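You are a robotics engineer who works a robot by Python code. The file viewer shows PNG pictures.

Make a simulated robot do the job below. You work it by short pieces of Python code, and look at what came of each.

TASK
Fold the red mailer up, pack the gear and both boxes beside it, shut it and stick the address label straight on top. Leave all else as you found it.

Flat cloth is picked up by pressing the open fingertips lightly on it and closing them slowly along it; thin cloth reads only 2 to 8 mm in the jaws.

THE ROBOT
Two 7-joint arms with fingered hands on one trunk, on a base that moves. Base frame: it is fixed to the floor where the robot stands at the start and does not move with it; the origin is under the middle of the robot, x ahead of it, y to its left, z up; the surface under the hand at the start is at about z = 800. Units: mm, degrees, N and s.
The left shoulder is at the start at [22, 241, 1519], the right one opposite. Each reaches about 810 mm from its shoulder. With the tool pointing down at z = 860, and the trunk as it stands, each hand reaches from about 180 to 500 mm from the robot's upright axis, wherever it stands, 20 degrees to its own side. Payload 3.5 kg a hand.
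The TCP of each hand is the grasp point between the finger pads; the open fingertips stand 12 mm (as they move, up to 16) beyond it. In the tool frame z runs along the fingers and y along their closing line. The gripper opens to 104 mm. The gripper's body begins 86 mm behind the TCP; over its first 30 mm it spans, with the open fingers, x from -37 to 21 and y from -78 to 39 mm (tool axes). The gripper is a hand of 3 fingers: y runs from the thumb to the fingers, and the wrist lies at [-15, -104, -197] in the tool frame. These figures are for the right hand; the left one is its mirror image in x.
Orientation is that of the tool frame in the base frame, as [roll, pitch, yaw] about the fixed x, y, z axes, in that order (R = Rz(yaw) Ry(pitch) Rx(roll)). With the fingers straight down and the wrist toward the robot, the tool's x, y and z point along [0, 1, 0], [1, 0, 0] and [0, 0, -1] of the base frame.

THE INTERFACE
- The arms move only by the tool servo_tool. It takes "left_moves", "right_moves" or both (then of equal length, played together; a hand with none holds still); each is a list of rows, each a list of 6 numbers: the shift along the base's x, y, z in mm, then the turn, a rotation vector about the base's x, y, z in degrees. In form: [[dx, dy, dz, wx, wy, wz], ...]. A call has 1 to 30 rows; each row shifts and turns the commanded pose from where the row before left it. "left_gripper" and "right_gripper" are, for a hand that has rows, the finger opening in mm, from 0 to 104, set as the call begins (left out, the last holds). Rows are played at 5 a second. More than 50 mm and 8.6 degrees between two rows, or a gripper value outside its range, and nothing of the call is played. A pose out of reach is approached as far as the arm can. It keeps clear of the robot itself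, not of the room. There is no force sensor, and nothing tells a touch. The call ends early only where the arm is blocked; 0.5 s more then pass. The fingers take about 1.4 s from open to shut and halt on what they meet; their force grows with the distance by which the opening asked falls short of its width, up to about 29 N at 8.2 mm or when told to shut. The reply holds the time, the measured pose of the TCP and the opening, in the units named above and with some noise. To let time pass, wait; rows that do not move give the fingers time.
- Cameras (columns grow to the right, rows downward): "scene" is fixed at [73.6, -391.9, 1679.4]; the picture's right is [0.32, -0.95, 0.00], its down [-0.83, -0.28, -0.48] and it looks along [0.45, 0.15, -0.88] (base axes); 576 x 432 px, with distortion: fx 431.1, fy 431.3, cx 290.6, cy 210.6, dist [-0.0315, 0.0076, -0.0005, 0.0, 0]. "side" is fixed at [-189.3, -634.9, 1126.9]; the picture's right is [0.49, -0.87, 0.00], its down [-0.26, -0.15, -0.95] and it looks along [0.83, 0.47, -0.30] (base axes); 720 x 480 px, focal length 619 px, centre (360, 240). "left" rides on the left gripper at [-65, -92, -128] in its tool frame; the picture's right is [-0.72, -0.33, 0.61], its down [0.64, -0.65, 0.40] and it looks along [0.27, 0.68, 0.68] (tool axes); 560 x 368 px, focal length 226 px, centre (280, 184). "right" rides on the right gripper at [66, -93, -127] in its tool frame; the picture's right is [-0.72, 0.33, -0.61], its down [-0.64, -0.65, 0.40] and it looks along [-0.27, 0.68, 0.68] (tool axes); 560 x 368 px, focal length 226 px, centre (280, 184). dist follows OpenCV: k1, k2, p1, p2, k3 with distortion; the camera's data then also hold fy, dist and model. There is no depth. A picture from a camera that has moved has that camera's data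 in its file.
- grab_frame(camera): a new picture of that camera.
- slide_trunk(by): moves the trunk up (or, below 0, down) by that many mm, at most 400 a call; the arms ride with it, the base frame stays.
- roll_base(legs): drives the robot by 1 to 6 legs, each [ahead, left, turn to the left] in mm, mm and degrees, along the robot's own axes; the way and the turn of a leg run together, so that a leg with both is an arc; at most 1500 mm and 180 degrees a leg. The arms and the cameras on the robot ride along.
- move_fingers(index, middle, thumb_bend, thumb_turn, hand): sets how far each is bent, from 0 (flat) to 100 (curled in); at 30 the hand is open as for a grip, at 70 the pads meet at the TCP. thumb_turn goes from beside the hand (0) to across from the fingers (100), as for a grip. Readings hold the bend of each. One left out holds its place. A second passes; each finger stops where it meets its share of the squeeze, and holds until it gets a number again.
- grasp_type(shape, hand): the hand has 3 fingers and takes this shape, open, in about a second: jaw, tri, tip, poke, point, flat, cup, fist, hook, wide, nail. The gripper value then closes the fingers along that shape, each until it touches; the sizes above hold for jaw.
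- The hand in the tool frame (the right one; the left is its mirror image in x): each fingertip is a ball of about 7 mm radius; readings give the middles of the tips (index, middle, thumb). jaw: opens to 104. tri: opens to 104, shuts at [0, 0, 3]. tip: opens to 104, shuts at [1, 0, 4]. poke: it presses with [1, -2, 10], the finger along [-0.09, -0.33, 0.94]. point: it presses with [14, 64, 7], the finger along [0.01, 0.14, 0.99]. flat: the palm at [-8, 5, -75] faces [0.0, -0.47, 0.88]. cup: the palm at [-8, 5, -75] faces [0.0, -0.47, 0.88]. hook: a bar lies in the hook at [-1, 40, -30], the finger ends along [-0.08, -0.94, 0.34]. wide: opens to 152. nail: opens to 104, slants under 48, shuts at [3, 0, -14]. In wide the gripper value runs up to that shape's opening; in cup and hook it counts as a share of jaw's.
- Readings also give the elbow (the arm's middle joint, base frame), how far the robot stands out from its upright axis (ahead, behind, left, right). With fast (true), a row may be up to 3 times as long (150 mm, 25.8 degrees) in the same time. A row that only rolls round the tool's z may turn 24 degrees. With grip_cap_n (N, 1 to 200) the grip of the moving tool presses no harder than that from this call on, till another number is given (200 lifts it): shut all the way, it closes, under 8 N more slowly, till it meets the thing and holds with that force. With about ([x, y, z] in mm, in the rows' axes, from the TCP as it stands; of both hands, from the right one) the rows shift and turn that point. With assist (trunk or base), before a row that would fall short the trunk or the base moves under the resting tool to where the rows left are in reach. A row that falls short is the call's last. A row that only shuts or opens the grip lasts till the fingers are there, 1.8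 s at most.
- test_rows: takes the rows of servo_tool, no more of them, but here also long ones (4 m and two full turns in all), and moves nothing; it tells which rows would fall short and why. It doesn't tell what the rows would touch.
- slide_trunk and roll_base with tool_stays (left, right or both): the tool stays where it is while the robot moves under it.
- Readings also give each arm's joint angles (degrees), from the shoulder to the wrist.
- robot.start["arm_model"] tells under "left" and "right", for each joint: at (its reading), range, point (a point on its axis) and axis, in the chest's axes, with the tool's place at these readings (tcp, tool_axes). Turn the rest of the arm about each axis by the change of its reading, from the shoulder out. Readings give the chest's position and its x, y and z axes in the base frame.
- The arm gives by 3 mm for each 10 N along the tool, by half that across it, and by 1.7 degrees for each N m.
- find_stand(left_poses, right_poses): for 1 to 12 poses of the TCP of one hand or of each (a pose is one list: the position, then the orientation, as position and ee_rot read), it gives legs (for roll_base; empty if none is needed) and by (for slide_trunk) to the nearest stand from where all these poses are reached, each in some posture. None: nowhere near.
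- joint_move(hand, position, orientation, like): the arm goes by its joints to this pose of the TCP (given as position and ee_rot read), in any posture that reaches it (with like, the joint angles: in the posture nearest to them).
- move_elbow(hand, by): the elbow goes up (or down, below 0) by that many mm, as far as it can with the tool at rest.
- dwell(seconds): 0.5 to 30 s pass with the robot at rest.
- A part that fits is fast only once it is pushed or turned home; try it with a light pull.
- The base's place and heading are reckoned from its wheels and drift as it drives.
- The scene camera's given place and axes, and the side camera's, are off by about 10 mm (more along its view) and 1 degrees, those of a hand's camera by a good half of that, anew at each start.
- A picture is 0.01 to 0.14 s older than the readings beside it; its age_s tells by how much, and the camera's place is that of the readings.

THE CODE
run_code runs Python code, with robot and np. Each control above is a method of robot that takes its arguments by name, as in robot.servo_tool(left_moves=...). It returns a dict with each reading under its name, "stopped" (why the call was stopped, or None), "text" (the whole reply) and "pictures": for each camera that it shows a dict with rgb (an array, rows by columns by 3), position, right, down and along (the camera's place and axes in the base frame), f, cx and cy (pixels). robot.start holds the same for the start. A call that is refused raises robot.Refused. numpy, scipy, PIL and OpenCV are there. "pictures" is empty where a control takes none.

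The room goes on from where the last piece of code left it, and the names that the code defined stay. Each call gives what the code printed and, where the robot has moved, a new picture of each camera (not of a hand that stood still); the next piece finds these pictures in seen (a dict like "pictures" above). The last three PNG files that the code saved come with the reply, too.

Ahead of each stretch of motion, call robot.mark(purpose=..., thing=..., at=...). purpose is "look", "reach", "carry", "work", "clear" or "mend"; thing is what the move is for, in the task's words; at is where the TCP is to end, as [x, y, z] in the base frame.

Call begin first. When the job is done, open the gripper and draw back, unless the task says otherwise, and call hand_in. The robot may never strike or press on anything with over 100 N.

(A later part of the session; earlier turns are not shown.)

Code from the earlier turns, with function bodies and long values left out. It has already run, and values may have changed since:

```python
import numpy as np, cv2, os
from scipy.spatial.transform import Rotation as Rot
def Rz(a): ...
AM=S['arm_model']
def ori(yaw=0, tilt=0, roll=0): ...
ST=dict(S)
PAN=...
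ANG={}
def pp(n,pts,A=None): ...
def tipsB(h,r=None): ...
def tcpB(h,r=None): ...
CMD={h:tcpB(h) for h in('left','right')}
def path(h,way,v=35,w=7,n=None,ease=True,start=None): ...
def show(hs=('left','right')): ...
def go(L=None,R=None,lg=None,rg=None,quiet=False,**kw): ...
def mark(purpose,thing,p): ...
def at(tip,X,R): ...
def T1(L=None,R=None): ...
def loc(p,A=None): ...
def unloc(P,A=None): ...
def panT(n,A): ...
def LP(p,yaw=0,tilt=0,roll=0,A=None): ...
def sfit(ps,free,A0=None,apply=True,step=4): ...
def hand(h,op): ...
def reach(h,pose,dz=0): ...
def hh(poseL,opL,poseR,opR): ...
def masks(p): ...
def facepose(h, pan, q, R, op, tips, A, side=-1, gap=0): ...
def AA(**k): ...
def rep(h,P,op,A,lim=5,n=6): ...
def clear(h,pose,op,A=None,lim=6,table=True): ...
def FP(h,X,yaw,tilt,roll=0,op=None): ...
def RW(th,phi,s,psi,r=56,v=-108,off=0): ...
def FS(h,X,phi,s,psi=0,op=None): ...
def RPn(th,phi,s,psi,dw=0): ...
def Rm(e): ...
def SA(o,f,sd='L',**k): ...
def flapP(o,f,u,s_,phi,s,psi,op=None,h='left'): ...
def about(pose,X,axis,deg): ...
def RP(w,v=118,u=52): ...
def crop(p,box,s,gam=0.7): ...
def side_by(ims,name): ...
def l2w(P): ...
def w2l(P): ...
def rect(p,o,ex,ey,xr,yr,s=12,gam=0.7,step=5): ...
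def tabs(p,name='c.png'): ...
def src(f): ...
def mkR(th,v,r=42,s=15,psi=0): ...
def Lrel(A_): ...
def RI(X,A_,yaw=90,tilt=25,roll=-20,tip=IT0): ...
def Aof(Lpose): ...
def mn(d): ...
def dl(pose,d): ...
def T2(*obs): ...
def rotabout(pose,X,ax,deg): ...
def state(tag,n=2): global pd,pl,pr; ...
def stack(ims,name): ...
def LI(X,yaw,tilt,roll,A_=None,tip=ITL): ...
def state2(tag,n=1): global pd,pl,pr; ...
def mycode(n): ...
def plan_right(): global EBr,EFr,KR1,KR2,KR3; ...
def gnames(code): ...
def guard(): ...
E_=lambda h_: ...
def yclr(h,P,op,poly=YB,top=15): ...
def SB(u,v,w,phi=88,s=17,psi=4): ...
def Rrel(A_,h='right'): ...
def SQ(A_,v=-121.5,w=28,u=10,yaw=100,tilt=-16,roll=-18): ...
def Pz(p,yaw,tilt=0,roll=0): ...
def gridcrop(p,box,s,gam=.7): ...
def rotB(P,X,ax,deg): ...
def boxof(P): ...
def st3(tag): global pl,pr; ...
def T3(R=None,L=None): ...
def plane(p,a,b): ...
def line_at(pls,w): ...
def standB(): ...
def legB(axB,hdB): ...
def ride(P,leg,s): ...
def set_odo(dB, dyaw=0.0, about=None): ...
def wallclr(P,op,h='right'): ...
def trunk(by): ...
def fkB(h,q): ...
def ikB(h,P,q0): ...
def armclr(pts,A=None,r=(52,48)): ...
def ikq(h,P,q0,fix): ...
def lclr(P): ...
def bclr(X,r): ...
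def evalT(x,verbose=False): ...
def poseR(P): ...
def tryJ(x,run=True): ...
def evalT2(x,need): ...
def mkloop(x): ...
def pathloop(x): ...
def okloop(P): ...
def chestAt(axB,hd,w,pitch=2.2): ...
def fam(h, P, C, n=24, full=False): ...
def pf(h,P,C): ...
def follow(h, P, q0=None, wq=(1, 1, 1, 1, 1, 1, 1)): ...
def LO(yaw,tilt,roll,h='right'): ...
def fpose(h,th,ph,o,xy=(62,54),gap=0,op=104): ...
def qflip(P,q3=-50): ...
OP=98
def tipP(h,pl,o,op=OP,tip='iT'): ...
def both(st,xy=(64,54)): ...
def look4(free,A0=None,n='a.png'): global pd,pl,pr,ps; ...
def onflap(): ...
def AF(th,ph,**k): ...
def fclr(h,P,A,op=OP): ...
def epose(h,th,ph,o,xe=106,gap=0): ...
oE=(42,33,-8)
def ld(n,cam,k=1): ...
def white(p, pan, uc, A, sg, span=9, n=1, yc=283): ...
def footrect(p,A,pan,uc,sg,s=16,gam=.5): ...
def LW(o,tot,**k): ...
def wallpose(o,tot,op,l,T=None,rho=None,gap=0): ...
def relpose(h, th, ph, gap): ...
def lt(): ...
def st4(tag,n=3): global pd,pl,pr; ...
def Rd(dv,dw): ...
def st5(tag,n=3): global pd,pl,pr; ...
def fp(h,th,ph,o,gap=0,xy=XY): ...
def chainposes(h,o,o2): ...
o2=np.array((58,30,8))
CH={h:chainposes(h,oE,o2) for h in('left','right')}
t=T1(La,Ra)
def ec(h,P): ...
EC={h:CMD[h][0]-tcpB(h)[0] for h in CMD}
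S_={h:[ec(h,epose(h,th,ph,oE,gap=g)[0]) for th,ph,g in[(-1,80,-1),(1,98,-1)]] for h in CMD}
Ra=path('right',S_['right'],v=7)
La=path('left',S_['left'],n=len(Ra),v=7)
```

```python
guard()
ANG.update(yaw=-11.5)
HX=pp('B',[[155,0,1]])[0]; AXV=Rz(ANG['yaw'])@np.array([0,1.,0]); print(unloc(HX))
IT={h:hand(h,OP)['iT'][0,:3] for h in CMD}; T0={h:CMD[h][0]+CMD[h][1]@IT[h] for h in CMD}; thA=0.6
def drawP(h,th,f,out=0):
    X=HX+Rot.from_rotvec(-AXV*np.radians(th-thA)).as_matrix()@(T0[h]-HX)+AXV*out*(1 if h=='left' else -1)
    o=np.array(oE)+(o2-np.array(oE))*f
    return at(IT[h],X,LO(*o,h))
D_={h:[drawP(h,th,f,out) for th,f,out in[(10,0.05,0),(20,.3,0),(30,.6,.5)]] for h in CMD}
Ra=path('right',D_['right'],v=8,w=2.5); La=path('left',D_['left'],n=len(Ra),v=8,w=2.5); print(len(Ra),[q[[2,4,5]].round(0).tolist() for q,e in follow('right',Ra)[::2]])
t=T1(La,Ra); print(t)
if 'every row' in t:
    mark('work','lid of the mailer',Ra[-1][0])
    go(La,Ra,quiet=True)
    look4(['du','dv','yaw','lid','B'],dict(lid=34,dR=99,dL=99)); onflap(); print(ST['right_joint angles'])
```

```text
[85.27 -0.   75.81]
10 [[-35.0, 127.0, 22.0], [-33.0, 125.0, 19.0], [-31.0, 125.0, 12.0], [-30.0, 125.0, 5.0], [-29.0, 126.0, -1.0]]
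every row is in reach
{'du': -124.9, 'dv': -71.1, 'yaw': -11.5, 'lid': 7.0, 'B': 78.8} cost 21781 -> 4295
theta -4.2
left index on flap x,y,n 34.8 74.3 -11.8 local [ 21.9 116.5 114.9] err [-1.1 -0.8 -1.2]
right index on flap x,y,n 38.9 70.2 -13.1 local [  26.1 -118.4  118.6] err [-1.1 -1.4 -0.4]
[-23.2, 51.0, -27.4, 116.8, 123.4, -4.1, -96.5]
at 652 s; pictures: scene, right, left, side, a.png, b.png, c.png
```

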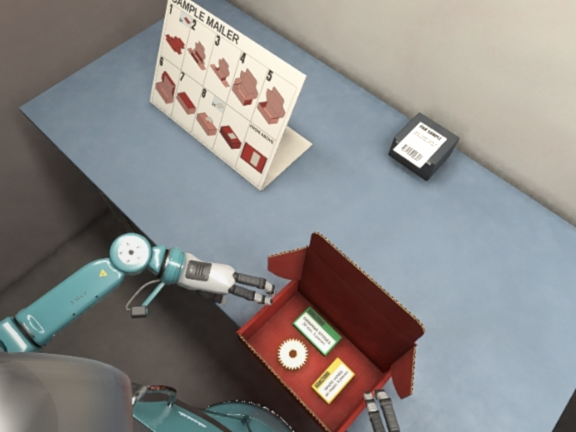

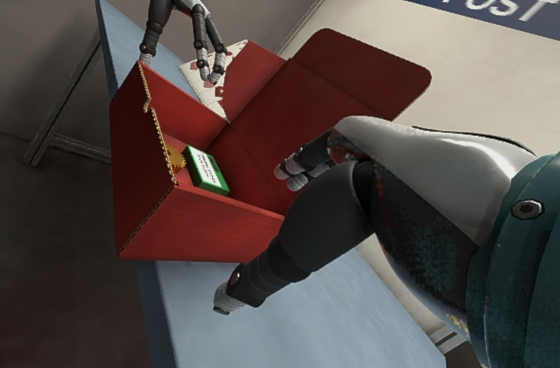

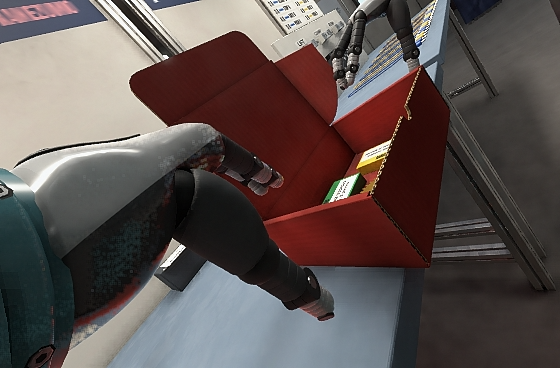

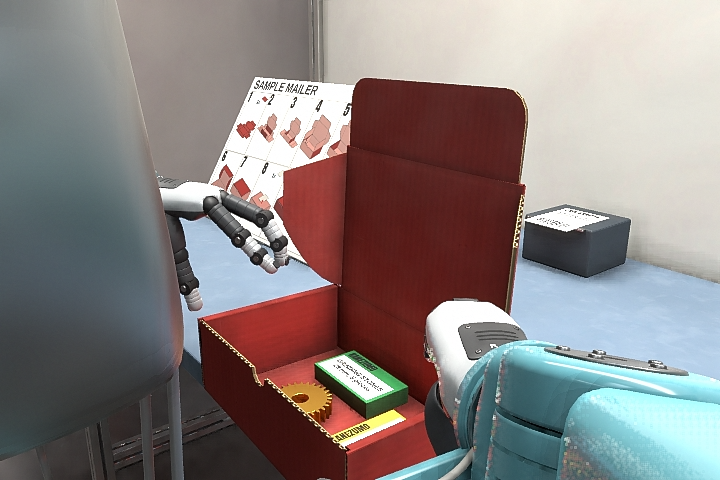

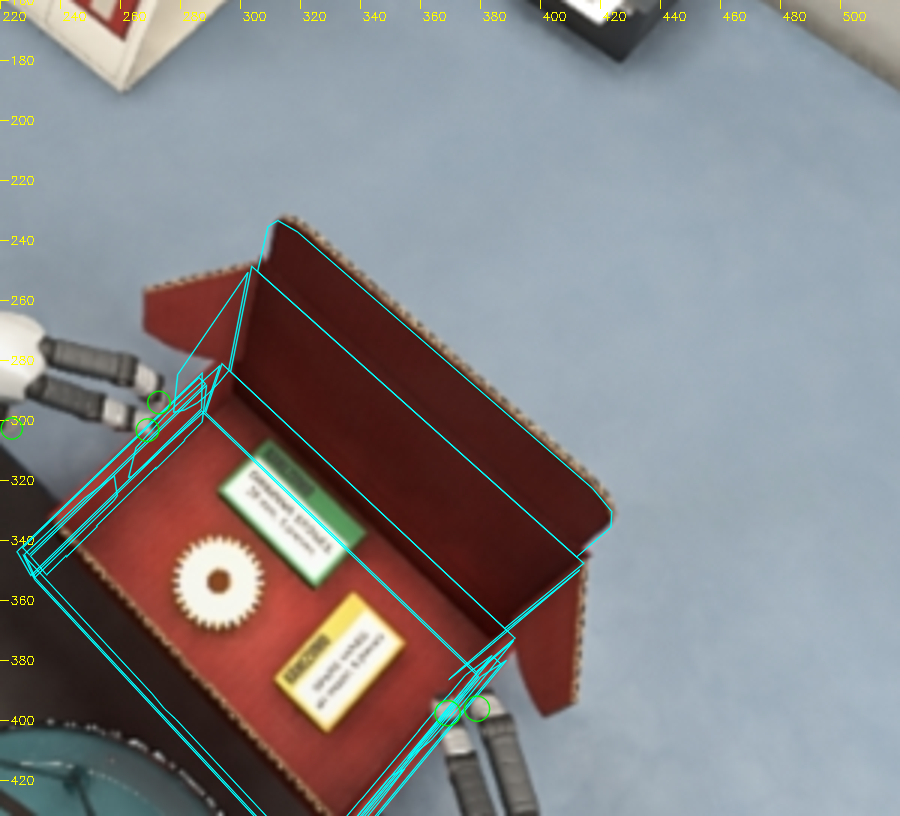

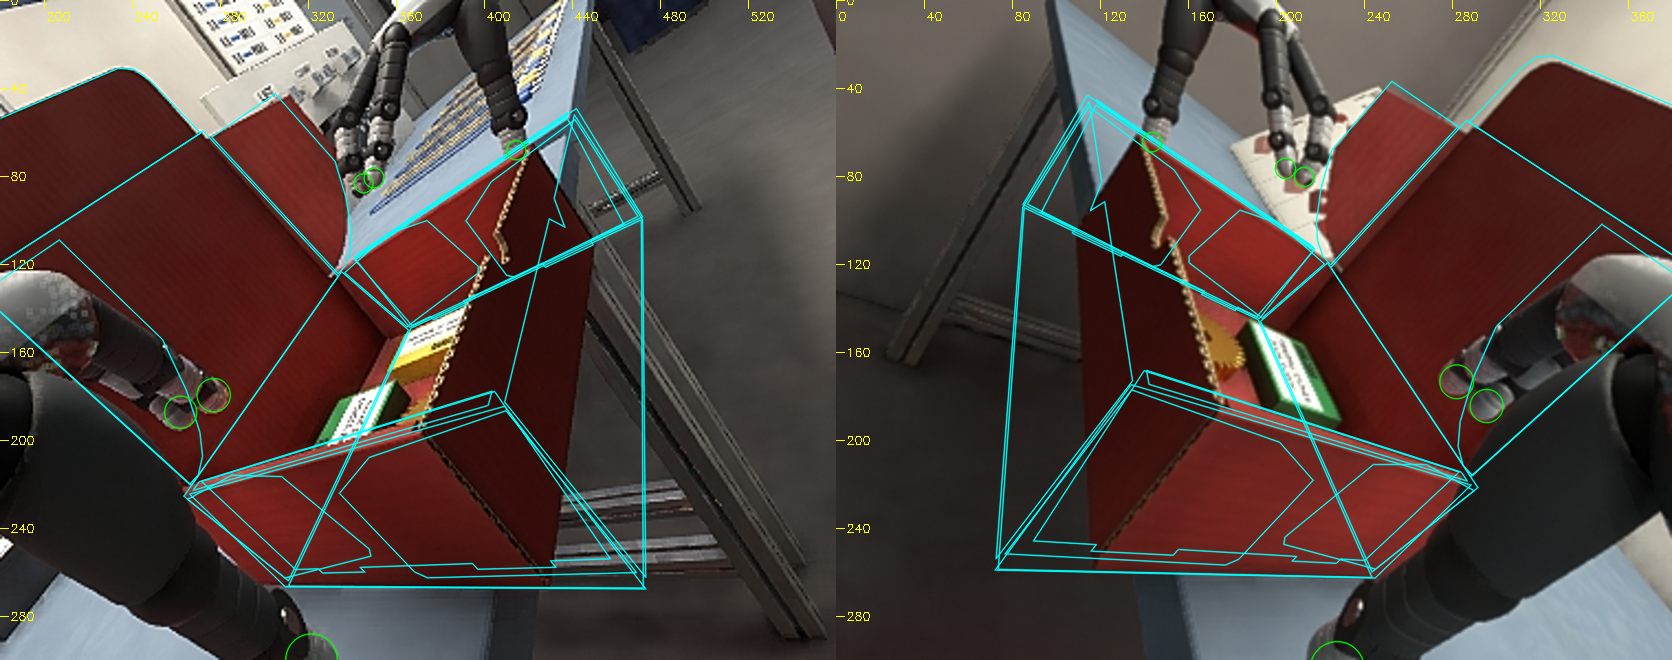

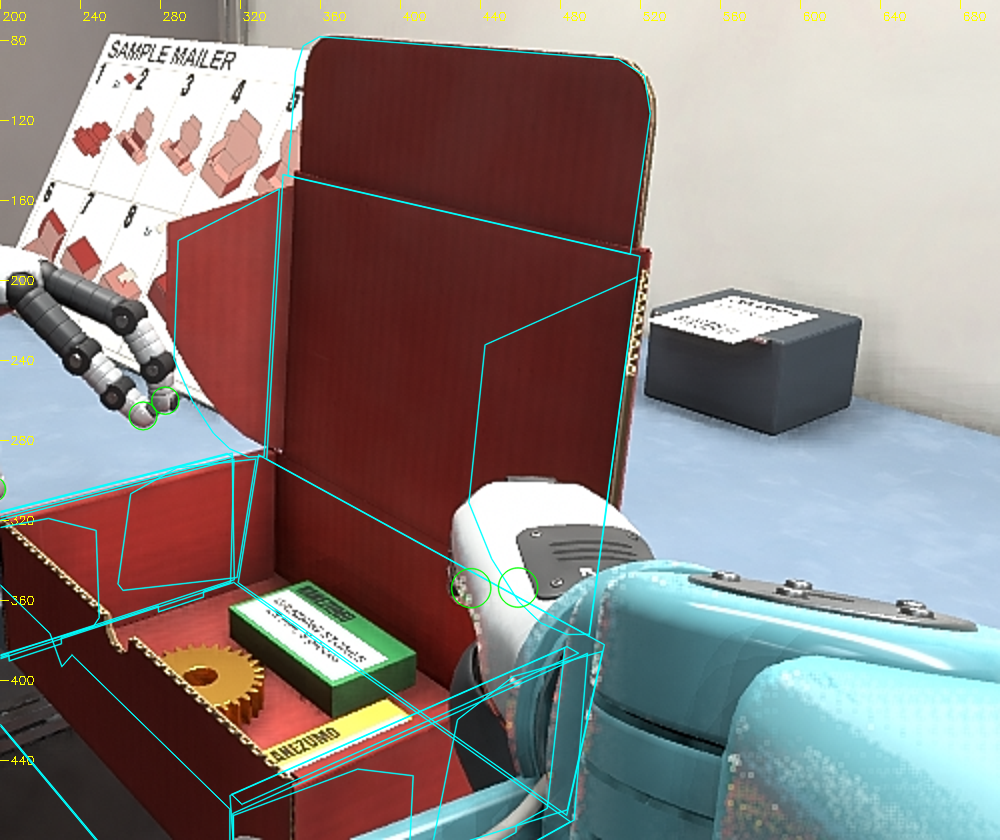

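```python
guard()
ANG.update(du=-101.3,dv=-76.8,yaw=-11.4,B=86,lid=2.5,dR=54,dL=54,tuck=-1)
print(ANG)
for f in [look4,sfit,fpose,epose,fclr,AF,LP,LO,tipP,path,go,clear,follow]:
    try:
        print(src(f))
    except Exception as e:
        print('ERR',f,e)
```

```text
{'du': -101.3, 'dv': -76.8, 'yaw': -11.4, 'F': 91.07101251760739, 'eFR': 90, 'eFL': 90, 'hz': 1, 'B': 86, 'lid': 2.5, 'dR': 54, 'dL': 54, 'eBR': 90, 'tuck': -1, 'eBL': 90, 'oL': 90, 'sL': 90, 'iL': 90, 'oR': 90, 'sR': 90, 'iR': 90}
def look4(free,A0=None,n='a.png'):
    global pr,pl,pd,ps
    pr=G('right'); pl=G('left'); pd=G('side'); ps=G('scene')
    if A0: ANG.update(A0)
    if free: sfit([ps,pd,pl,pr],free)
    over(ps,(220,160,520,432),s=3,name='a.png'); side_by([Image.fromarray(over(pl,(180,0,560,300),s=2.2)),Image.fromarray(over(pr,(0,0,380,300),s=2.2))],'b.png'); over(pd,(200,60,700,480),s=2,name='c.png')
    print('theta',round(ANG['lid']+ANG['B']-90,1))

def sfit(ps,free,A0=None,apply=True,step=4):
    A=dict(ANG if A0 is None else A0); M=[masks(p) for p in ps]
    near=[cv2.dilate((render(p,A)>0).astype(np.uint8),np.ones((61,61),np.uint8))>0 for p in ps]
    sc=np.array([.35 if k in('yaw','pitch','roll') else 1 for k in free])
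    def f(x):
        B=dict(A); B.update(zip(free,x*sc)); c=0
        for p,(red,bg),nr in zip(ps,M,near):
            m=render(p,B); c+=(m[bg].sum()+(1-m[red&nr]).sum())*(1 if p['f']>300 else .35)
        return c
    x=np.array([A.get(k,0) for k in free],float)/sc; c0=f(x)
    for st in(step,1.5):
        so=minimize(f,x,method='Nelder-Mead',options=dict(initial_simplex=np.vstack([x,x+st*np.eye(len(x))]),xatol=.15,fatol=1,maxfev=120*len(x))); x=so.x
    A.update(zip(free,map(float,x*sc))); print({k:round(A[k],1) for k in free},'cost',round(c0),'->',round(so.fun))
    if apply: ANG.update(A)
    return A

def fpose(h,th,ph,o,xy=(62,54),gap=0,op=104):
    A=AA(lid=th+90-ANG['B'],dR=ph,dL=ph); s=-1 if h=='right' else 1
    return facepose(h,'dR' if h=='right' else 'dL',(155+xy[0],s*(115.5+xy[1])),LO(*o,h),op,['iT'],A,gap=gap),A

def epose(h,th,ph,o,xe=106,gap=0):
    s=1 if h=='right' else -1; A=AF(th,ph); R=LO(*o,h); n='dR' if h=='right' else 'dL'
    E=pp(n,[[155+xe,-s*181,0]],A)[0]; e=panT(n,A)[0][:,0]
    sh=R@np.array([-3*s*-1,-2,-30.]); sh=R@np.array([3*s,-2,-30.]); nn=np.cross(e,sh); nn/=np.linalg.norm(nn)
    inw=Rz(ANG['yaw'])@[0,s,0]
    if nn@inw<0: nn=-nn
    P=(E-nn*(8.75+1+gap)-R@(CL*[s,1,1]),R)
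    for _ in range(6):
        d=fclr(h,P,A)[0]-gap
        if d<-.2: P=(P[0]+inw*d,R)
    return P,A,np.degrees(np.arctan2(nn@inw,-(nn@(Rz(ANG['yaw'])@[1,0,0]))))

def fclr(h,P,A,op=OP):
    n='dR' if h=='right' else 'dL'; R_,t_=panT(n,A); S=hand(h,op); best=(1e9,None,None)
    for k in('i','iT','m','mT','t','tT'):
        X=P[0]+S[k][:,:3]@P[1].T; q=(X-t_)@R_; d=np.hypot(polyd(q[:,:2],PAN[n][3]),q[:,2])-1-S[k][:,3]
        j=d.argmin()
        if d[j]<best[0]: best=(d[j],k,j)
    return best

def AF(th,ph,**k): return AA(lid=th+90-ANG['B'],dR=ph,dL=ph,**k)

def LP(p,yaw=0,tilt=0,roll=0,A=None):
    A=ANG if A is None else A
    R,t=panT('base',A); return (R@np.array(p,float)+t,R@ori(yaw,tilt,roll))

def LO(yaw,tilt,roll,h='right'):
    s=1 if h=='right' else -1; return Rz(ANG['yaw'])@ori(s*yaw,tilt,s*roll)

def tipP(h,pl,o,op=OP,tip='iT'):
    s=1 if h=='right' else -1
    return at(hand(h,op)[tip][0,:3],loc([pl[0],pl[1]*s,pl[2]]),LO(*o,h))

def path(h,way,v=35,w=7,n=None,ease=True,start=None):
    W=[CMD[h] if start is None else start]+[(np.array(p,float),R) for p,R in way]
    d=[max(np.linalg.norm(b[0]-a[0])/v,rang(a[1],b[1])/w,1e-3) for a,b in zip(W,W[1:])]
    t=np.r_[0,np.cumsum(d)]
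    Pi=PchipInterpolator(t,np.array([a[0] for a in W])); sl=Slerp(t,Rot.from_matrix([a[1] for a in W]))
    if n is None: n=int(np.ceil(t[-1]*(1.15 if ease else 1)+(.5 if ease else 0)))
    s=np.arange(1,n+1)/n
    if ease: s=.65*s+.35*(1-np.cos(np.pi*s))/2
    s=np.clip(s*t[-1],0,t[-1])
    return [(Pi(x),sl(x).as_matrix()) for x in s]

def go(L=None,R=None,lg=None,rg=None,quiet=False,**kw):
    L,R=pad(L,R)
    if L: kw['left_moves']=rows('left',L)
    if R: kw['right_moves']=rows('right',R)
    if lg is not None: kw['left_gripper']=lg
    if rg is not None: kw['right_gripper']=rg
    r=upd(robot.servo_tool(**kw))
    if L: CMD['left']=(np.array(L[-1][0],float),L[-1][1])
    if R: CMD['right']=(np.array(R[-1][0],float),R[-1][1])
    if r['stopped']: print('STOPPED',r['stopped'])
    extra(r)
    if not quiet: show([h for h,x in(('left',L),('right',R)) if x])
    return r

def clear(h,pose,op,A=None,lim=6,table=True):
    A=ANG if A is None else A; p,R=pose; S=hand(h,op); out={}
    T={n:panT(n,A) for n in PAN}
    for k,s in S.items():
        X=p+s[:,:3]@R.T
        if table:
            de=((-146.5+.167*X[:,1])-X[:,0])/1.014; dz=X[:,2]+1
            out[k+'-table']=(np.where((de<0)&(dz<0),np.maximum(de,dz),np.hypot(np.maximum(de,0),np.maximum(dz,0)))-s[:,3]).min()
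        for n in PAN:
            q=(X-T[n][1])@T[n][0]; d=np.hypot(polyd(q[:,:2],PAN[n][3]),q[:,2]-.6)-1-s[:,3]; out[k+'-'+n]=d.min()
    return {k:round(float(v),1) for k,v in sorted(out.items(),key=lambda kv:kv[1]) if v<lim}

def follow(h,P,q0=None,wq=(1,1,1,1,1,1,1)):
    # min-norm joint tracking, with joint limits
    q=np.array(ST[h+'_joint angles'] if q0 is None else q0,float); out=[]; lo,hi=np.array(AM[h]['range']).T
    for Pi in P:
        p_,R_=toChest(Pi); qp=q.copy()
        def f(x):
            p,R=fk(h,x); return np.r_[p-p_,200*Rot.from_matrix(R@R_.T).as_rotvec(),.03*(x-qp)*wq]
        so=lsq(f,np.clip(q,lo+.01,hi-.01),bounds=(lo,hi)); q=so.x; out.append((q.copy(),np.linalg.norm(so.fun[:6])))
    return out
at 652 s; pictures: none, as the robot has not moved
```

```python
guard()
look4(['du','dv','yaw','lid','dR','dL'])
show(['left','right'])
print({k:round(v,1) for k,v in ANG.items()})
```

```text
{'du': -102.1, 'dv': -75.8, 'yaw': -11.8, 'lid': 2.9, 'dR': 55.5, 'dL': 55.4} cost 1234 -> 973
theta -1.1
left tcp [-95.21  82.26  92.8 ] ytr [-63.19  31.19  -1.75] err [-1.15 -0.84 -1.24] 0.22 open 96.8 q [-15.5, 21.8, -1.7, 106.3, -94.1, 54.6, 102.9]
   tips [[-80.2, 38.8, 114.9], [-62.5, 42.3, 117.6], [-115.9, 124.4, 61.0]] tool [[-6.1, 50.4, 4.9], [11.3, 56.0, 4.6], [0.6, -56.6, 2.9]] [34.0, 32.0, 33.0, 98.0]
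right tcp [-156.79 -229.29   92.8 ] ytr [40.17 31.08  1.99] err [-1.09 -1.41 -0.38] 0.44 open 95.4 q [-23.2, 51.0, -27.4, 116.8, 123.4, -4.1, -96.5]
   tips [[-122.8, -192.3, 118.6], [-112.0, -204.9, 119.2], [-193.2, -261.0, 61.0]] tool [[6.2, 56.0, 3.8], [-10.4, 56.4, 2.8], [-0.8, -57.8, 2.3]] [32.0, 32.0, 34.0, 98.0]
chest [-417.3   -44.36  528.1 ] pitch 2.7 t 651.4
{'du': -102.1, 'dv': -75.8, 'yaw': -11.8, 'F': 91.1, 'eFR': 90, 'eFL': 90, 'hz': 1, 'B': 86, 'lid': 2.9, 'dR': 55.5, 'dL': 55.4, 'eBR': 90, 'tuck': -1, 'eBL': 90, 'oL': 90, 'sL': 90, 'iL': 90, 'oR': 90, 'sR': 90, 'iR': 90}
at 652 s; pictures: a.png, b.png, c.png
```

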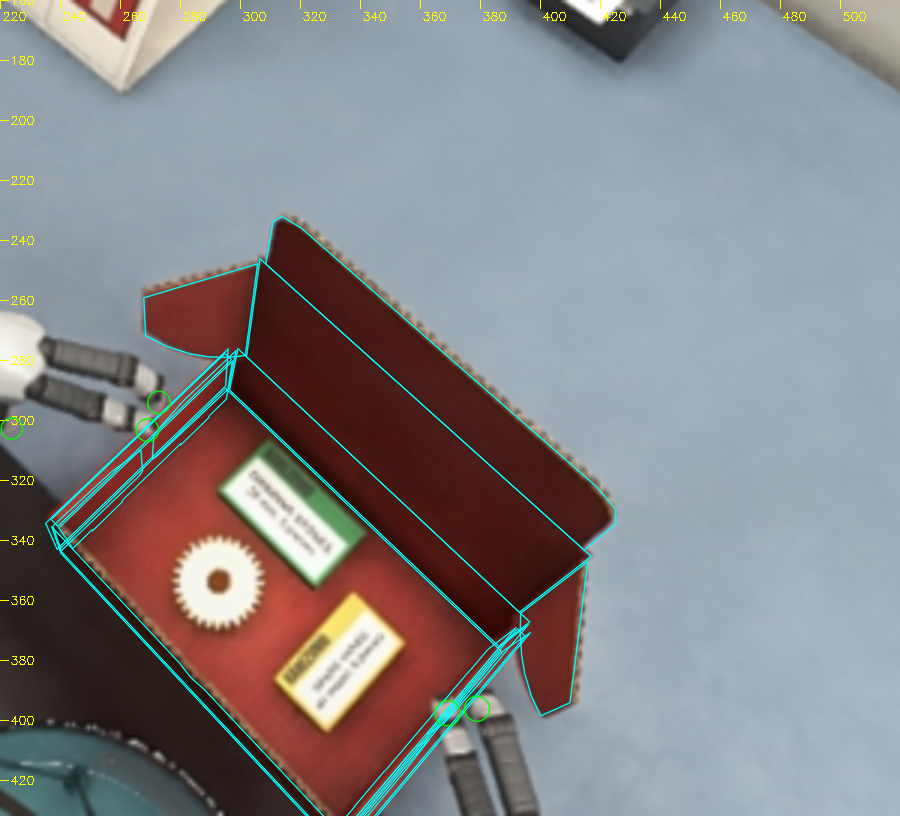

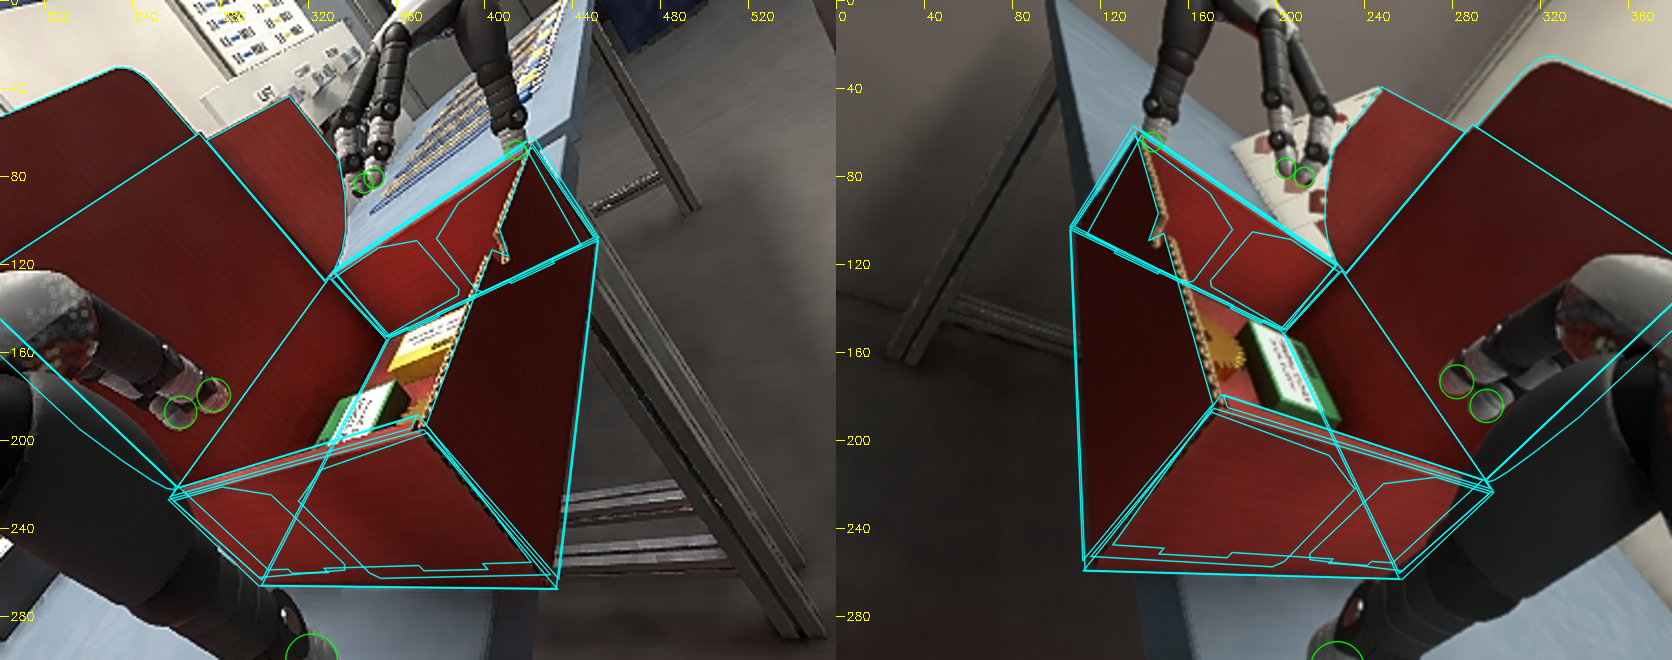

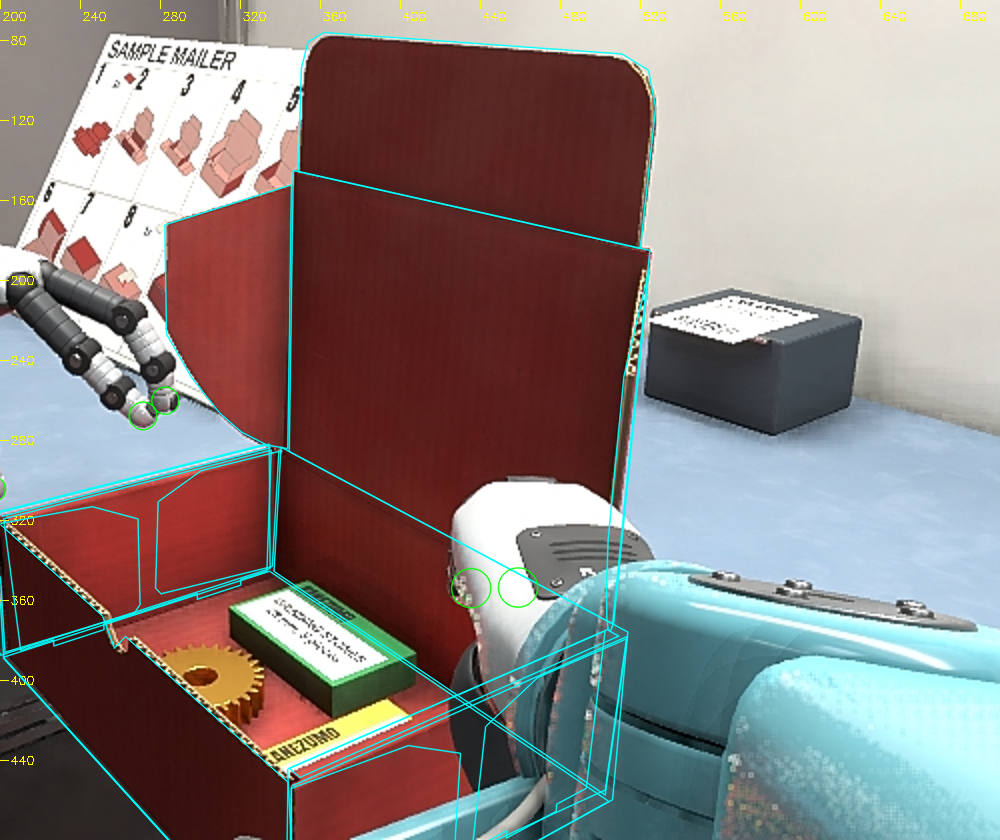

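```python
guard()
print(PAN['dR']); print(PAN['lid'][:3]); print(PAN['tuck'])
print('centre',loc([0,0,0]).round(1))
for h in('left','right'):
    print(h,[unloc(t).round(1) for t in tipsB(h)], unloc(CMD[h][0]).round(1))
for f in [hand,facepose,armclr,T1,reach,ec,ori,loc,hh]:
    print(src(f))
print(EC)
S=hand('right',48)
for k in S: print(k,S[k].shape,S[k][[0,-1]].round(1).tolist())
```

```text
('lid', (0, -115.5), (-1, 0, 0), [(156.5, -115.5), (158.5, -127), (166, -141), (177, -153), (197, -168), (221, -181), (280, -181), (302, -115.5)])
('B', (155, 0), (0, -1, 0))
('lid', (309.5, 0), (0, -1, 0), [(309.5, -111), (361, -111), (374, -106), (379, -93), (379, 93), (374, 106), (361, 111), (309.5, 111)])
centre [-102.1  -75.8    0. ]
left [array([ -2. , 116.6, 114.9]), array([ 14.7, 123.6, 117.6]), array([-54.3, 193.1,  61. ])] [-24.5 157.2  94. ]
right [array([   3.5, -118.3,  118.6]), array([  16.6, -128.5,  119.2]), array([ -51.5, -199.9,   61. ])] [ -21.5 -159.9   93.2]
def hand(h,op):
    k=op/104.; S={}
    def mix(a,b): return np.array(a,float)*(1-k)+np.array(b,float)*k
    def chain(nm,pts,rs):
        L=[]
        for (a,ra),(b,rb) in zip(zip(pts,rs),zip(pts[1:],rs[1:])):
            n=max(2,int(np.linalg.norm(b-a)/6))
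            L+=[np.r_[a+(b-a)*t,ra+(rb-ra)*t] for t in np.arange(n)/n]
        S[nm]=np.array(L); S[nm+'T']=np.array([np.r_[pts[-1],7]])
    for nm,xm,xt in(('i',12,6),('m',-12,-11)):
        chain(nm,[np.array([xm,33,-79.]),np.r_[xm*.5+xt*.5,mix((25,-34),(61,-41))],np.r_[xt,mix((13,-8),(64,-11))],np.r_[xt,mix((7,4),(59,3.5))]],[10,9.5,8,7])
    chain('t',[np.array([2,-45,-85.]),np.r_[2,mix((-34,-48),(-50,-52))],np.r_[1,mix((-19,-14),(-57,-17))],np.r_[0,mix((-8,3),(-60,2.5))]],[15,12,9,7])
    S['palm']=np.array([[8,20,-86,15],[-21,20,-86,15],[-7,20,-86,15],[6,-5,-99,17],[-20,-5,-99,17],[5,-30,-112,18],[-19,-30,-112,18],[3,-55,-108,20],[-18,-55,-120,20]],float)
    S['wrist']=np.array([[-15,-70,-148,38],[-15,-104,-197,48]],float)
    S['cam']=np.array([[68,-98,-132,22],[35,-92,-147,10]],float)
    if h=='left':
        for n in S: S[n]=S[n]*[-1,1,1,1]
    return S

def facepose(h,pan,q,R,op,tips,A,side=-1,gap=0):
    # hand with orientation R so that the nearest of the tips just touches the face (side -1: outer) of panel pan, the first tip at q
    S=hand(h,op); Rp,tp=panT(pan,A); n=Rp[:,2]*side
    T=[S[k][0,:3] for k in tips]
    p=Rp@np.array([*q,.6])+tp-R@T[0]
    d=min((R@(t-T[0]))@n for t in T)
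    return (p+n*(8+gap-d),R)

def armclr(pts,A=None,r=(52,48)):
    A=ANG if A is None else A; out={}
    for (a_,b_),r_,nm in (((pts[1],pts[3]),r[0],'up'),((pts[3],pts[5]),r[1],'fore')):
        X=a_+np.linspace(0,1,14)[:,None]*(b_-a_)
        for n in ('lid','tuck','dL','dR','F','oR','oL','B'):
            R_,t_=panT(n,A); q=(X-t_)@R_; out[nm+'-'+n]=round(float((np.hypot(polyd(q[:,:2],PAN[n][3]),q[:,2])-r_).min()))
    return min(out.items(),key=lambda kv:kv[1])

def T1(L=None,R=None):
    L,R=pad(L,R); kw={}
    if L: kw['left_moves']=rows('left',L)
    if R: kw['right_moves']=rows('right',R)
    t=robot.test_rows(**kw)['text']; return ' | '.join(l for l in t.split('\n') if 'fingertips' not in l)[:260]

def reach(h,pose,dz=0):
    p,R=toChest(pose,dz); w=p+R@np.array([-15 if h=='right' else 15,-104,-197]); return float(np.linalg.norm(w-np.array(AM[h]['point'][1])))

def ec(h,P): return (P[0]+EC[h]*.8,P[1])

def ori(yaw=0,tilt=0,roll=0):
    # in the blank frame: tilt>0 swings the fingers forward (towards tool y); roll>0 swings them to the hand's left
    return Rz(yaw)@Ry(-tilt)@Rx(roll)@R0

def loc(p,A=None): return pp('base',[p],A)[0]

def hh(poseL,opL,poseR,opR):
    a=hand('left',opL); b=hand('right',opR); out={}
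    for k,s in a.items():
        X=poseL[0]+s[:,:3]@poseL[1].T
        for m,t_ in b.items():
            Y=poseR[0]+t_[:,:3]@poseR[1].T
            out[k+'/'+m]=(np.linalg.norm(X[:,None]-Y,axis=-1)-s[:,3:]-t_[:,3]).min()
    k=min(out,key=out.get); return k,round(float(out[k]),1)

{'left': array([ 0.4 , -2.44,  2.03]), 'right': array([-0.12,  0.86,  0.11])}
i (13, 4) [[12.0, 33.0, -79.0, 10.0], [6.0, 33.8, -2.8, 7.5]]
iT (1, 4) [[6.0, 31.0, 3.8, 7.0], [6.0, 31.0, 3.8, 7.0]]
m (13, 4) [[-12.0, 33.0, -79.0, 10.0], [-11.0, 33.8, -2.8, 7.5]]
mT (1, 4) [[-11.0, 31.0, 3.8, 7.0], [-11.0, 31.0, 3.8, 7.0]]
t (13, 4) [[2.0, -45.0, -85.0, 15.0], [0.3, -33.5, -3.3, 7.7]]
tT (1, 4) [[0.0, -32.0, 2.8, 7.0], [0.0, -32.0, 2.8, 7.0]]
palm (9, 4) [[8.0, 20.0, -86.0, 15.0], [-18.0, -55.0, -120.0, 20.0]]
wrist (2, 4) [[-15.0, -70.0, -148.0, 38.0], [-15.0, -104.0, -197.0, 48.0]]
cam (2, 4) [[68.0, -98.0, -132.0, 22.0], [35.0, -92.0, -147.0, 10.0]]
at 652 s; pictures: none, as the robot has not moved
```

```python
guard()
print(src(ikq)); print(src(fkB)); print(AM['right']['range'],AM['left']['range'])
def AX(th,ph,dx=0,**k):
    A=AF(th,ph,**k); d=Rz(ANG['yaw'])@[dx,0,0]; A['du']=ANG['du']+d[0]; A['dv']=ANG['dv']+d[1]; return A
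def cpose(h,A,o,xt=105,yt=50,op=None,gf=0,gt=0):
    # corner grip: fingers on the lid's back, thumb tip on the flap's outer face
    s=1 if h=='right' else -1; n='dR' if h=='right' else 'dL'; R=LO(*o,h)
    Rf,tf=panT(n,A); Rl,tl=panT('lid',A)
    T=Rf@np.array([155+xt,-s*(115.5+yt),.6-8.4-gt])+tf
    def res(op):
        S=hand(h,op); p=T-R@S['tT'][0,:3]
        q=[((p+R@S[k][0,:3])-tl)@Rl for k in('iT','mT')]
        return min(-(x[2]-.6)-8.4-gf for x in q),p,q
    if op is None:
        a,b=res(0)[0],res(104)[0]; op=float(np.clip(104*(0-a)/(b-a),0,104))
    g,p,q=res(op)
    return (p,R),op,dict(g=round(g,1),tips=[(round(x[0]-155),round(115.5+s*x[1]),round(-(x[2]-.6)-8.4,1)) for x in q])
for o in[(20,0,45),(30,10,45),(30,10,20),(40,10,30),(25,20,60)]:
    for th in(0,20,40):
        P,op,i=cpose('right',AX(th,97,60),(o[0],o[1]+th*.7,o[2]))
        print(o,th,round(op),i,round(reach('right',P)),round(reach('left',cpose('left',AX(th,97,60),(o[0],o[1]+th*.7,o[2]))[0])),clear('right',P,op,AX(th,97,60),lim=4))
```

```text
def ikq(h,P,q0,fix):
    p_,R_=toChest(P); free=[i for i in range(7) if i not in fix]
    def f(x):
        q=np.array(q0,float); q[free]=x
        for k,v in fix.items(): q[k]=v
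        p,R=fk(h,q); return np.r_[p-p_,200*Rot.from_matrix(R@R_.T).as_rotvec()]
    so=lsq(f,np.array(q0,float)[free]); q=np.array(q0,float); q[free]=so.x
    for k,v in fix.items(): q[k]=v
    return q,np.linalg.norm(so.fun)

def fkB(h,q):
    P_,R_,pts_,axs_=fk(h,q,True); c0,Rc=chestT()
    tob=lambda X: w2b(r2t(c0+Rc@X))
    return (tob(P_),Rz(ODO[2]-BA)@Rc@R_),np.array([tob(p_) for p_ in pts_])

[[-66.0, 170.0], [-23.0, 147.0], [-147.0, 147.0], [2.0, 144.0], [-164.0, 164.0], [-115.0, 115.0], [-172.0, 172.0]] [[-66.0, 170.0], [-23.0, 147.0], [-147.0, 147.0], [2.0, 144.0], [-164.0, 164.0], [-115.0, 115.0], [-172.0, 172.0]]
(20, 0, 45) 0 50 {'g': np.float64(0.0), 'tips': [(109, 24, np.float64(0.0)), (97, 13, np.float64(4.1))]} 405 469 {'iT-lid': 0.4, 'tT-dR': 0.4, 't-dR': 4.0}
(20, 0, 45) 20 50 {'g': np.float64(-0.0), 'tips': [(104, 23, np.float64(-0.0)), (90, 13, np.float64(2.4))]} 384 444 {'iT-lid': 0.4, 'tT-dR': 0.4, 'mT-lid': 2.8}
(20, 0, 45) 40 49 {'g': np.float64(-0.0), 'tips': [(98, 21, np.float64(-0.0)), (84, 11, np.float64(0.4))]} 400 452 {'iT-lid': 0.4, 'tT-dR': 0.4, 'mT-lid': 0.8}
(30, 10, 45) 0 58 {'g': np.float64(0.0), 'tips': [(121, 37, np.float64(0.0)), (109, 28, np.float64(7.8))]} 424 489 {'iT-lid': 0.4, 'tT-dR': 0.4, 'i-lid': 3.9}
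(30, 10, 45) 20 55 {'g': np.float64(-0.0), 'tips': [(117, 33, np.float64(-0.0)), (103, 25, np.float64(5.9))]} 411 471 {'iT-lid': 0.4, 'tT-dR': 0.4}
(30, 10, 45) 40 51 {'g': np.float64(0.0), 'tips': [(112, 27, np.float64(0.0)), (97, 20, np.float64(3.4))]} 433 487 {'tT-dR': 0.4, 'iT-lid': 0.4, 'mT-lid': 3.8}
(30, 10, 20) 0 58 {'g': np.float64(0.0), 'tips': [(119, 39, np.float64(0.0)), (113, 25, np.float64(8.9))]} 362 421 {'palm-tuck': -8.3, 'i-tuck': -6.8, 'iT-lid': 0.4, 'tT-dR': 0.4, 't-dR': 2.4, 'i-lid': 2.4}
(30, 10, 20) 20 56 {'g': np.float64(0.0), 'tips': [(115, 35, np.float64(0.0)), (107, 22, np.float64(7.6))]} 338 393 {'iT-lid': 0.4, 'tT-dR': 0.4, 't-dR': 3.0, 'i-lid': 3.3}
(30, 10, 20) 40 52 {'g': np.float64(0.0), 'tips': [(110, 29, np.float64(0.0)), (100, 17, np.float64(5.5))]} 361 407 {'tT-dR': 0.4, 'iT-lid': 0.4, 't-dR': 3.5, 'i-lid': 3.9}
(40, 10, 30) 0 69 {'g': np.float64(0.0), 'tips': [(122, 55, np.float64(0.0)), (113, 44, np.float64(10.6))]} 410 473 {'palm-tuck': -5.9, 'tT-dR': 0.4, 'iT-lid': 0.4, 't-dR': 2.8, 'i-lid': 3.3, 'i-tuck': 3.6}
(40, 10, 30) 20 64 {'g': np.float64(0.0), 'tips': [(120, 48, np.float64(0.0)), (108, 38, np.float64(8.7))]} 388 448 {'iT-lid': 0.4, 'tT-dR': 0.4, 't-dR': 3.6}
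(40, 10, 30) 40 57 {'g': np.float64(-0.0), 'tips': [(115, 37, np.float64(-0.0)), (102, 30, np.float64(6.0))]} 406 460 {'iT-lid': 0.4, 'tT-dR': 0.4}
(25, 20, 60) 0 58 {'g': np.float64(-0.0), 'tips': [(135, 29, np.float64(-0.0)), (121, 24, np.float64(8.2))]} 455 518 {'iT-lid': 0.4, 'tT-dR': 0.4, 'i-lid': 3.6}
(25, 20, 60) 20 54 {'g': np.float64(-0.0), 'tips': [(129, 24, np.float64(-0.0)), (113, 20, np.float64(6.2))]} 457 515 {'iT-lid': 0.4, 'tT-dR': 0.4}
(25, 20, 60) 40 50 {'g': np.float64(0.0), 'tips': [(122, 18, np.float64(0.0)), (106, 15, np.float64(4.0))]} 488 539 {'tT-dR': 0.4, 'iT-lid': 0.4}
at 652 s; pictures: none, as the robot has not moved
```

```python
guard()
def thumbP(h,pl,o,op=98,A=None):
    s=1 if h=='right' else -1
    return at(hand(h,op)['tT'][0,:3],loc([pl[0],pl[1]*s,pl[2]],A),LO(*o,h))
DX=65
for o in [(25,10,40),(30,10,45),(30,15,35),(35,10,45),(35,20,30)]:
  for h in('right','left'):
    s=1 if h=='right' else -1
    o1=(52,28,12)
    A0=AX(-1,55,0); A1=AX(-1,55,DX)
    W=[thumbP(h,(-45,-135,55),o1,A=A0),thumbP(h,(-45,-135,55),o1,A=A1)]
    Pa,op,_=cpose(h,AX(0,55,DX),o,op=55)
    W+=[(Pa[0]+Rz(ANG['yaw'])@[-10,-s*70,0],Pa[1]),Pa]
    W+=[cpose(h,AX(th,97,DX),(o[0],o[1]+th*.6,o[2]))[0] for th in(0,20,45)]
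    out=[];st=CMD[h];q=None
    for w_ in W:
        Pp=path(h,[w_],start=st,ease=False); r=follow(h,Pp,q); q=r[-1][0]; st=w_
        dq=max([np.abs(a[0]-b[0]).max() for a,b in zip(r,r[1:])]+[0])
        out.append((q.round().astype(int).tolist(),round(max(x[1] for x in r),1),round(dq)))
    print(o,h)
    for k in (1,3,4,6): print('    ',k,out[k],'maxdq',max(x[2] for x in out[:k+1]))
```

```text
(25, 10, 40) right
     1 ([23, 52, -68, 103, 141, -1, -88], np.float64(0.0), 6) maxdq 16
     3 ([70, 60, -103, 100, 152, -6, -38], np.float64(0.0), 4) maxdq 16
     4 ([74, 57, -109, 104, 154, 1, -37], np.float64(0.0), 4) maxdq 16
     6 ([41, 57, -97, 101, 70, 34, 11], np.float64(0.0), 8) maxdq 50
(25, 10, 40) left
     1 ([6, 16, -13, 89, -101, 61, 114], np.float64(0.0), 7) maxdq 7
     3 ([29, 18, -13, 79, -105, 71, 163], np.float64(0.0), 2) maxdq 8
     4 ([26, 16, -15, 86, -109, 70, 168], np.float64(0.0), 3) maxdq 8
     6 ([4, 11, -1, 86, -86, 64, 121], np.float64(0.0), 11) maxdq 11
(30, 10, 45) right
     1 ([23, 52, -68, 103, 141, -1, -88], np.float64(0.0), 6) maxdq 16
     3 ([59, 58, -87, 92, 150, -21, -39], np.float64(0.0), 3) maxdq 16
     4 ([62, 56, -93, 97, 148, -13, -35], np.float64(0.0), 4) maxdq 16
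     6 ([4, 44, -38, 93, 156, -30, -91], np.float64(0.0), 10) maxdq 16
(30, 10, 45) left
     1 ([6, 16, -13, 89, -101, 61, 114], np.float64(0.0), 7) maxdq 7
     3 ([34, 17, -14, 69, -98, 76, 156], np.float64(0.0), 2) maxdq 7
     4 ([30, 15, -15, 76, -101, 74, 161], np.float64(0.0), 3) maxdq 7
     6 ([10, 11, -2, 76, -82, 73, 119], np.float64(0.0), 9) maxdq 9
(30, 15, 35) right
     1 ([23, 52, -68, 103, 141, -1, -88], np.float64(0.0), 6) maxdq 16
     3 ([68, 61, -100, 102, 149, -6, -43], np.float64(0.0), 5) maxdq 16
     4 ([73, 57, -107, 105, 151, 2, -42], np.float64(0.0), 4) maxdq 16
     6 ([45, 56, -103, 100, 70, 39, 7], np.float64(0.0), 8) maxdq 52
(30, 15, 35) left
     1 ([6, 16, -13, 89, -101, 61, 114], np.float64(0.0), 7) maxdq 7
     3 ([28, 18, -13, 81, -104, 71, 156], np.float64(0.0), 2) maxdq 7
     4 ([25, 16, -15, 87, -108, 69, 161], np.float64(0.0), 3) maxdq 7
     6 ([4, 10, 0, 85, -83, 65, 113], np.float64(0.0), 10) maxdq 10
(35, 10, 45) right
     1 ([23, 52, -68, 103, 141, -1, -88], np.float64(0.0), 6) maxdq 16
     3 ([59, 56, -86, 88, 149, -28, -40], np.float64(0.0), 3) maxdq 16
     4 ([61, 54, -90, 93, 146, -21, -36], np.float64(0.0), 3) maxdq 16
     6 ([11, 46, -45, 90, 160, -34, -92], np.float64(0.0), 10) maxdq 16
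(35, 10, 45) left
     1 ([6, 16, -13, 89, -101, 61, 114], np.float64(0.0), 7) maxdq 7
     3 ([38, 16, -15, 63, -97, 80, 151], np.float64(0.0), 2) maxdq 9
     4 ([34, 14, -17, 70, -99, 77, 156], np.float64(0.0), 4) maxdq 9
     6 ([14, 11, -3, 71, -82, 77, 118], np.float64(0.0), 9) maxdq 9
(35, 20, 30) right
     1 ([23, 52, -68, 103, 141, -1, -88], np.float64(0.0), 6) maxdq 16
     3 ([63, 62, -94, 103, 146, -6, -49], np.float64(0.0), 6) maxdq 16
     4 ([71, 57, -104, 106, 148, 2, -48], np.float64(0.0), 5) maxdq 16
     6 ([46, 56, -104, 99, 67, 43, 4], np.float64(0.0), 9) maxdq 56
(35, 20, 30) left
     1 ([6, 16, -13, 89, -101, 61, 114], np.float64(0.0), 7) maxdq 7
     3 ([27, 18, -13, 83, -103, 70, 148], np.float64(0.0), 2) maxdq 7
     4 ([25, 16, -15, 88, -107, 68, 153], np.float64(0.0), 3) maxdq 7
     6 ([3, 9, 0, 84, -80, 68, 105], np.float64(0.0), 10) maxdq 10
at 652 s; pictures: none, as the robot has not moved
```

```python
guard()
q=np.array(ST['right_joint angles'],float); print(q, fkB('right',q)[1][3].round())
for q3 in np.arange(-27,20,4.):
    q,e=ikq('right',CMD['right'],q,{2:q3}); print(q.round(),round(e,1),fkB('right',q)[1][3].round())
def chk(h,W,q=None,st=None,v=35,w=7):
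    st=CMD[h] if st is None else st; out=[]
    for w_ in W:
        Pp=path(h,[w_],start=st,ease=False,v=v,w=w); r=follow(h,Pp,q); qs=np.array([x[0] for x in r]); 
        qs2=np.vstack([ST[h+'_joint angles'] if q is None else q,qs]); q=r[-1][0]; st=w_
        out.append((q.round().astype(int).tolist(),'e',round(float(max(x[1] for x in r)),1),'dq',round(float(np.abs(np.diff(qs2,axis=0)).max())),'q6',round(float(np.abs(qs[:,5]).min()))))
    return out
h='right'; s=1
for o1,o in [((60,22,22),(38,10,50)),((60,22,25),(35,5,55)),((60,22,25),(30,10,58))]:
    A0=AX(-1,55,0); A1=AX(-1,55,DX)
    W=[thumbP(h,(-45,-135,55),o1,A=A0),thumbP(h,(-45,-135,55),o1,A=A1)]
    Pa,op,_=cpose(h,AX(0,55,DX),o,op=55)
    W+=[(Pa[0]+Rz(ANG['yaw'])@[-10,-s*70,0],Pa[1]),Pa]
    W+=[cpose(h,AX(th,97,DX),(o[0],o[1]+th*.6,o[2]))[0] for th in(0,20,45)]
    print(o1,o)
    for x in chk(h,W): print('   ',x)
```

```text
[-23.2  51.  -27.4 116.8 123.4  -4.1 -96.5] [-494. -509.  336.]
[-23.  50. -27. 117. 114.  -4. -87.] 0.0 [-496. -507.  334.]
[-25.  47. -23. 117. 101.  -8. -77.] 0.0 [-506. -496.  327.]
[-27.  44. -19. 117.  96. -12. -73.] 0.0 [-517. -483.  320.]
[-29.  40. -15. 117.  92. -16. -72.] 0.0 [-528. -467.  311.]
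[-30.  35. -11. 117.  89. -21. -72.] 0.0 [-539. -449.  303.]
[-31.  30.  -7. 117.  87. -27. -72.] 0.0 [-548. -428.  294.]
[-32.  25.  -3. 117.  84. -32. -73.] 0.0 [-555. -404.  285.]
[-32.  19.   1. 117.  82. -38. -75.] 0.0 [-560. -377.  277.]
[-32.  13.   5. 117.  80. -45. -76.] 0.0 [-561. -349.  269.]
[-31.   7.   9. 117.  78. -51. -78.] 0.0 [-559. -321.  263.]
[-30.   1.  13. 117.  75. -57. -80.] 0.0 [-554. -293.  258.]
[-28.  -4.  17. 117.  73. -63. -81.] 0.0 [-545. -266.  255.]
(60, 22, 22) (38, 10, 50)
    ([29, 54, -78, 104, 130, -12, -71], 'e', 0.0, 'dq', 17, 'q6', 1)
    ([35, 49, -74, 92, 133, -21, -71], 'e', 0.0, 'dq', 6, 'q6', 17)
    ([47, 59, -70, 79, 150, -48, -46], 'e', 0.0, 'dq', 5, 'q6', 26)
    ([51, 52, -74, 81, 145, -39, -39], 'e', 0.0, 'dq', 3, 'q6', 39)
    ([52, 50, -77, 85, 143, -33, -35], 'e', 0.0, 'dq', 3, 'q6', 33)
    ([34, 51, -62, 90, 150, -32, -58], 'e', 0.0, 'dq', 12, 'q6', 32)
    ([16, 43, -47, 82, 158, -44, -87], 'e', 0.0, 'dq', 10, 'q6', 35)
(60, 22, 25) (35, 5, 55)
    ([26, 53, -71, 102, 128, -18, -69], 'e', 0.0, 'dq', 13, 'q6', 2)
    ([32, 47, -69, 89, 130, -27, -69], 'e', 0.0, 'dq', 7, 'q6', 23)
    ([45, 57, -66, 76, 148, -50, -38], 'e', 0.0, 'dq', 6, 'q6', 31)
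    ([48, 50, -70, 78, 143, -42, -32], 'e', 0.0, 'dq', 3, 'q6', 42)
    ([49, 49, -73, 83, 140, -36, -28], 'e', 0.0, 'dq', 3, 'q6', 36)
    ([32, 50, -60, 88, 147, -34, -50], 'e', 0.0, 'dq', 11, 'q6', 34)
    ([16, 42, -45, 81, 154, -45, -78], 'e', 0.0, 'dq', 10, 'q6', 37)
(60, 22, 25) (30, 10, 58)
    ([26, 53, -71, 102, 128, -18, -69], 'e', 0.0, 'dq', 13, 'q6', 2)
    ([32, 47, -69, 89, 130, -27, -69], 'e', 0.0, 'dq', 7, 'q6', 23)
    ([37, 58, -60, 77, 154, -48, -45], 'e', 0.0, 'dq', 5, 'q6', 31)
    ([41, 52, -64, 80, 149, -39, -40], 'e', 0.0, 'dq', 3, 'q6', 39)
    ([42, 50, -67, 85, 147, -32, -37], 'e', 0.0, 'dq', 3, 'q6', 32)
    ([24, 49, -52, 88, 153, -34, -60], 'e', 0.0, 'dq', 11, 'q6', 32)
    ([11, 40, -40, 79, 158, -48, -85], 'e', 0.0, 'dq', 9, 'q6', 38)
at 652 s; pictures: none, as the robot has not moved
```

```python
guard()
A0=dict(ANG); A1=AA(du=-37.,dv=-82.,yaw=-9.8)
def thumbP(h,pl,o,op=98,A=None):
    s=1 if h=='right' else -1; A=ANG if A is None else A
    return at(hand(h,op)['tT'][0,:3],loc([pl[0],pl[1]*s,pl[2]],A),Rz(A['yaw'])@ori(s*o[0],o[1],s*o[2]))
oS={'right':(57,25,25),'left':(50,26,16)}
WS={}
for h in('right','left'):
    o=oS[h]
    W=[]
    if h=='right': W+=[thumbP(h,(-52,-188,60),(52,32,13))]
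    W+=[thumbP(h,(-45,-143,54),o,A=A0),thumbP(h,(-45,-131.5,54),o,A=A0),thumbP(h,(-45,-131.5,54),o,A=A1)]
    WS[h]=W
    for x in chk(h,W): print('   ',x)
    Pp=path(h,W[:-1])
    print(h,len(Pp),[clear(h,P,98,A0,lim=8) for P in Pp[::2]+[Pp[-1]]])
print(hh(WS['left'][-1],98,WS['right'][-1],98))
n=max(len(path(h,WS[h][:-1])) for h in WS)
print(n,T1(path('left',WS['left'][:-1],n=n),path('right',WS['right'][:-1],n=n)))
```

```text
([-17, 51, -28, 111, 129, -17, -92], 'e', 0.0, 'dq', 7, 'q6', 10)
    ([9, 50, -51, 102, 120, -24, -68], 'e', 0.0, 'dq', 10, 'q6', 17)
    ([11, 49, -54, 102, 118, -22, -65], 'e', 0.0, 'dq', 2, 'q6', 22)
    ([21, 42, -53, 88, 120, -33, -66], 'e', 0.0, 'dq', 7, 'q6', 28)
right 6 [{}, {}, {'palm-dR': -3.2}, {'tT-oR': -3.4, 't-oR': -1.2, 'tT-eFR': 0.1, 't-eFR': 2.3, 'palm-dR': 2.3, 'tT-iR': 3.4, 't-sR': 5.2, 't-iR': 5.6}]
    ([-4, 20, -11, 99, -100, 61, 118], 'e', 0.0, 'dq', 6, 'q6', 57)
    ([-4, 19, -12, 99, -102, 60, 119], 'e', 0.0, 'dq', 2, 'q6', 60)
    ([6, 16, -13, 88, -102, 61, 119], 'e', 0.0, 'dq', 6, 'q6', 61)
left 4 [{}, {}, {'tT-oL': -3.4, 't-oL': -1.5, 'tT-eFL': 0.1, 't-eFL': 2.0, 'tT-iL': 3.4, 't-sL': 4.0, 't-iL': 5.3}]
('iT/iT', 79.6)
6 every row is in reach
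at 652 s; pictures: scene, side
```

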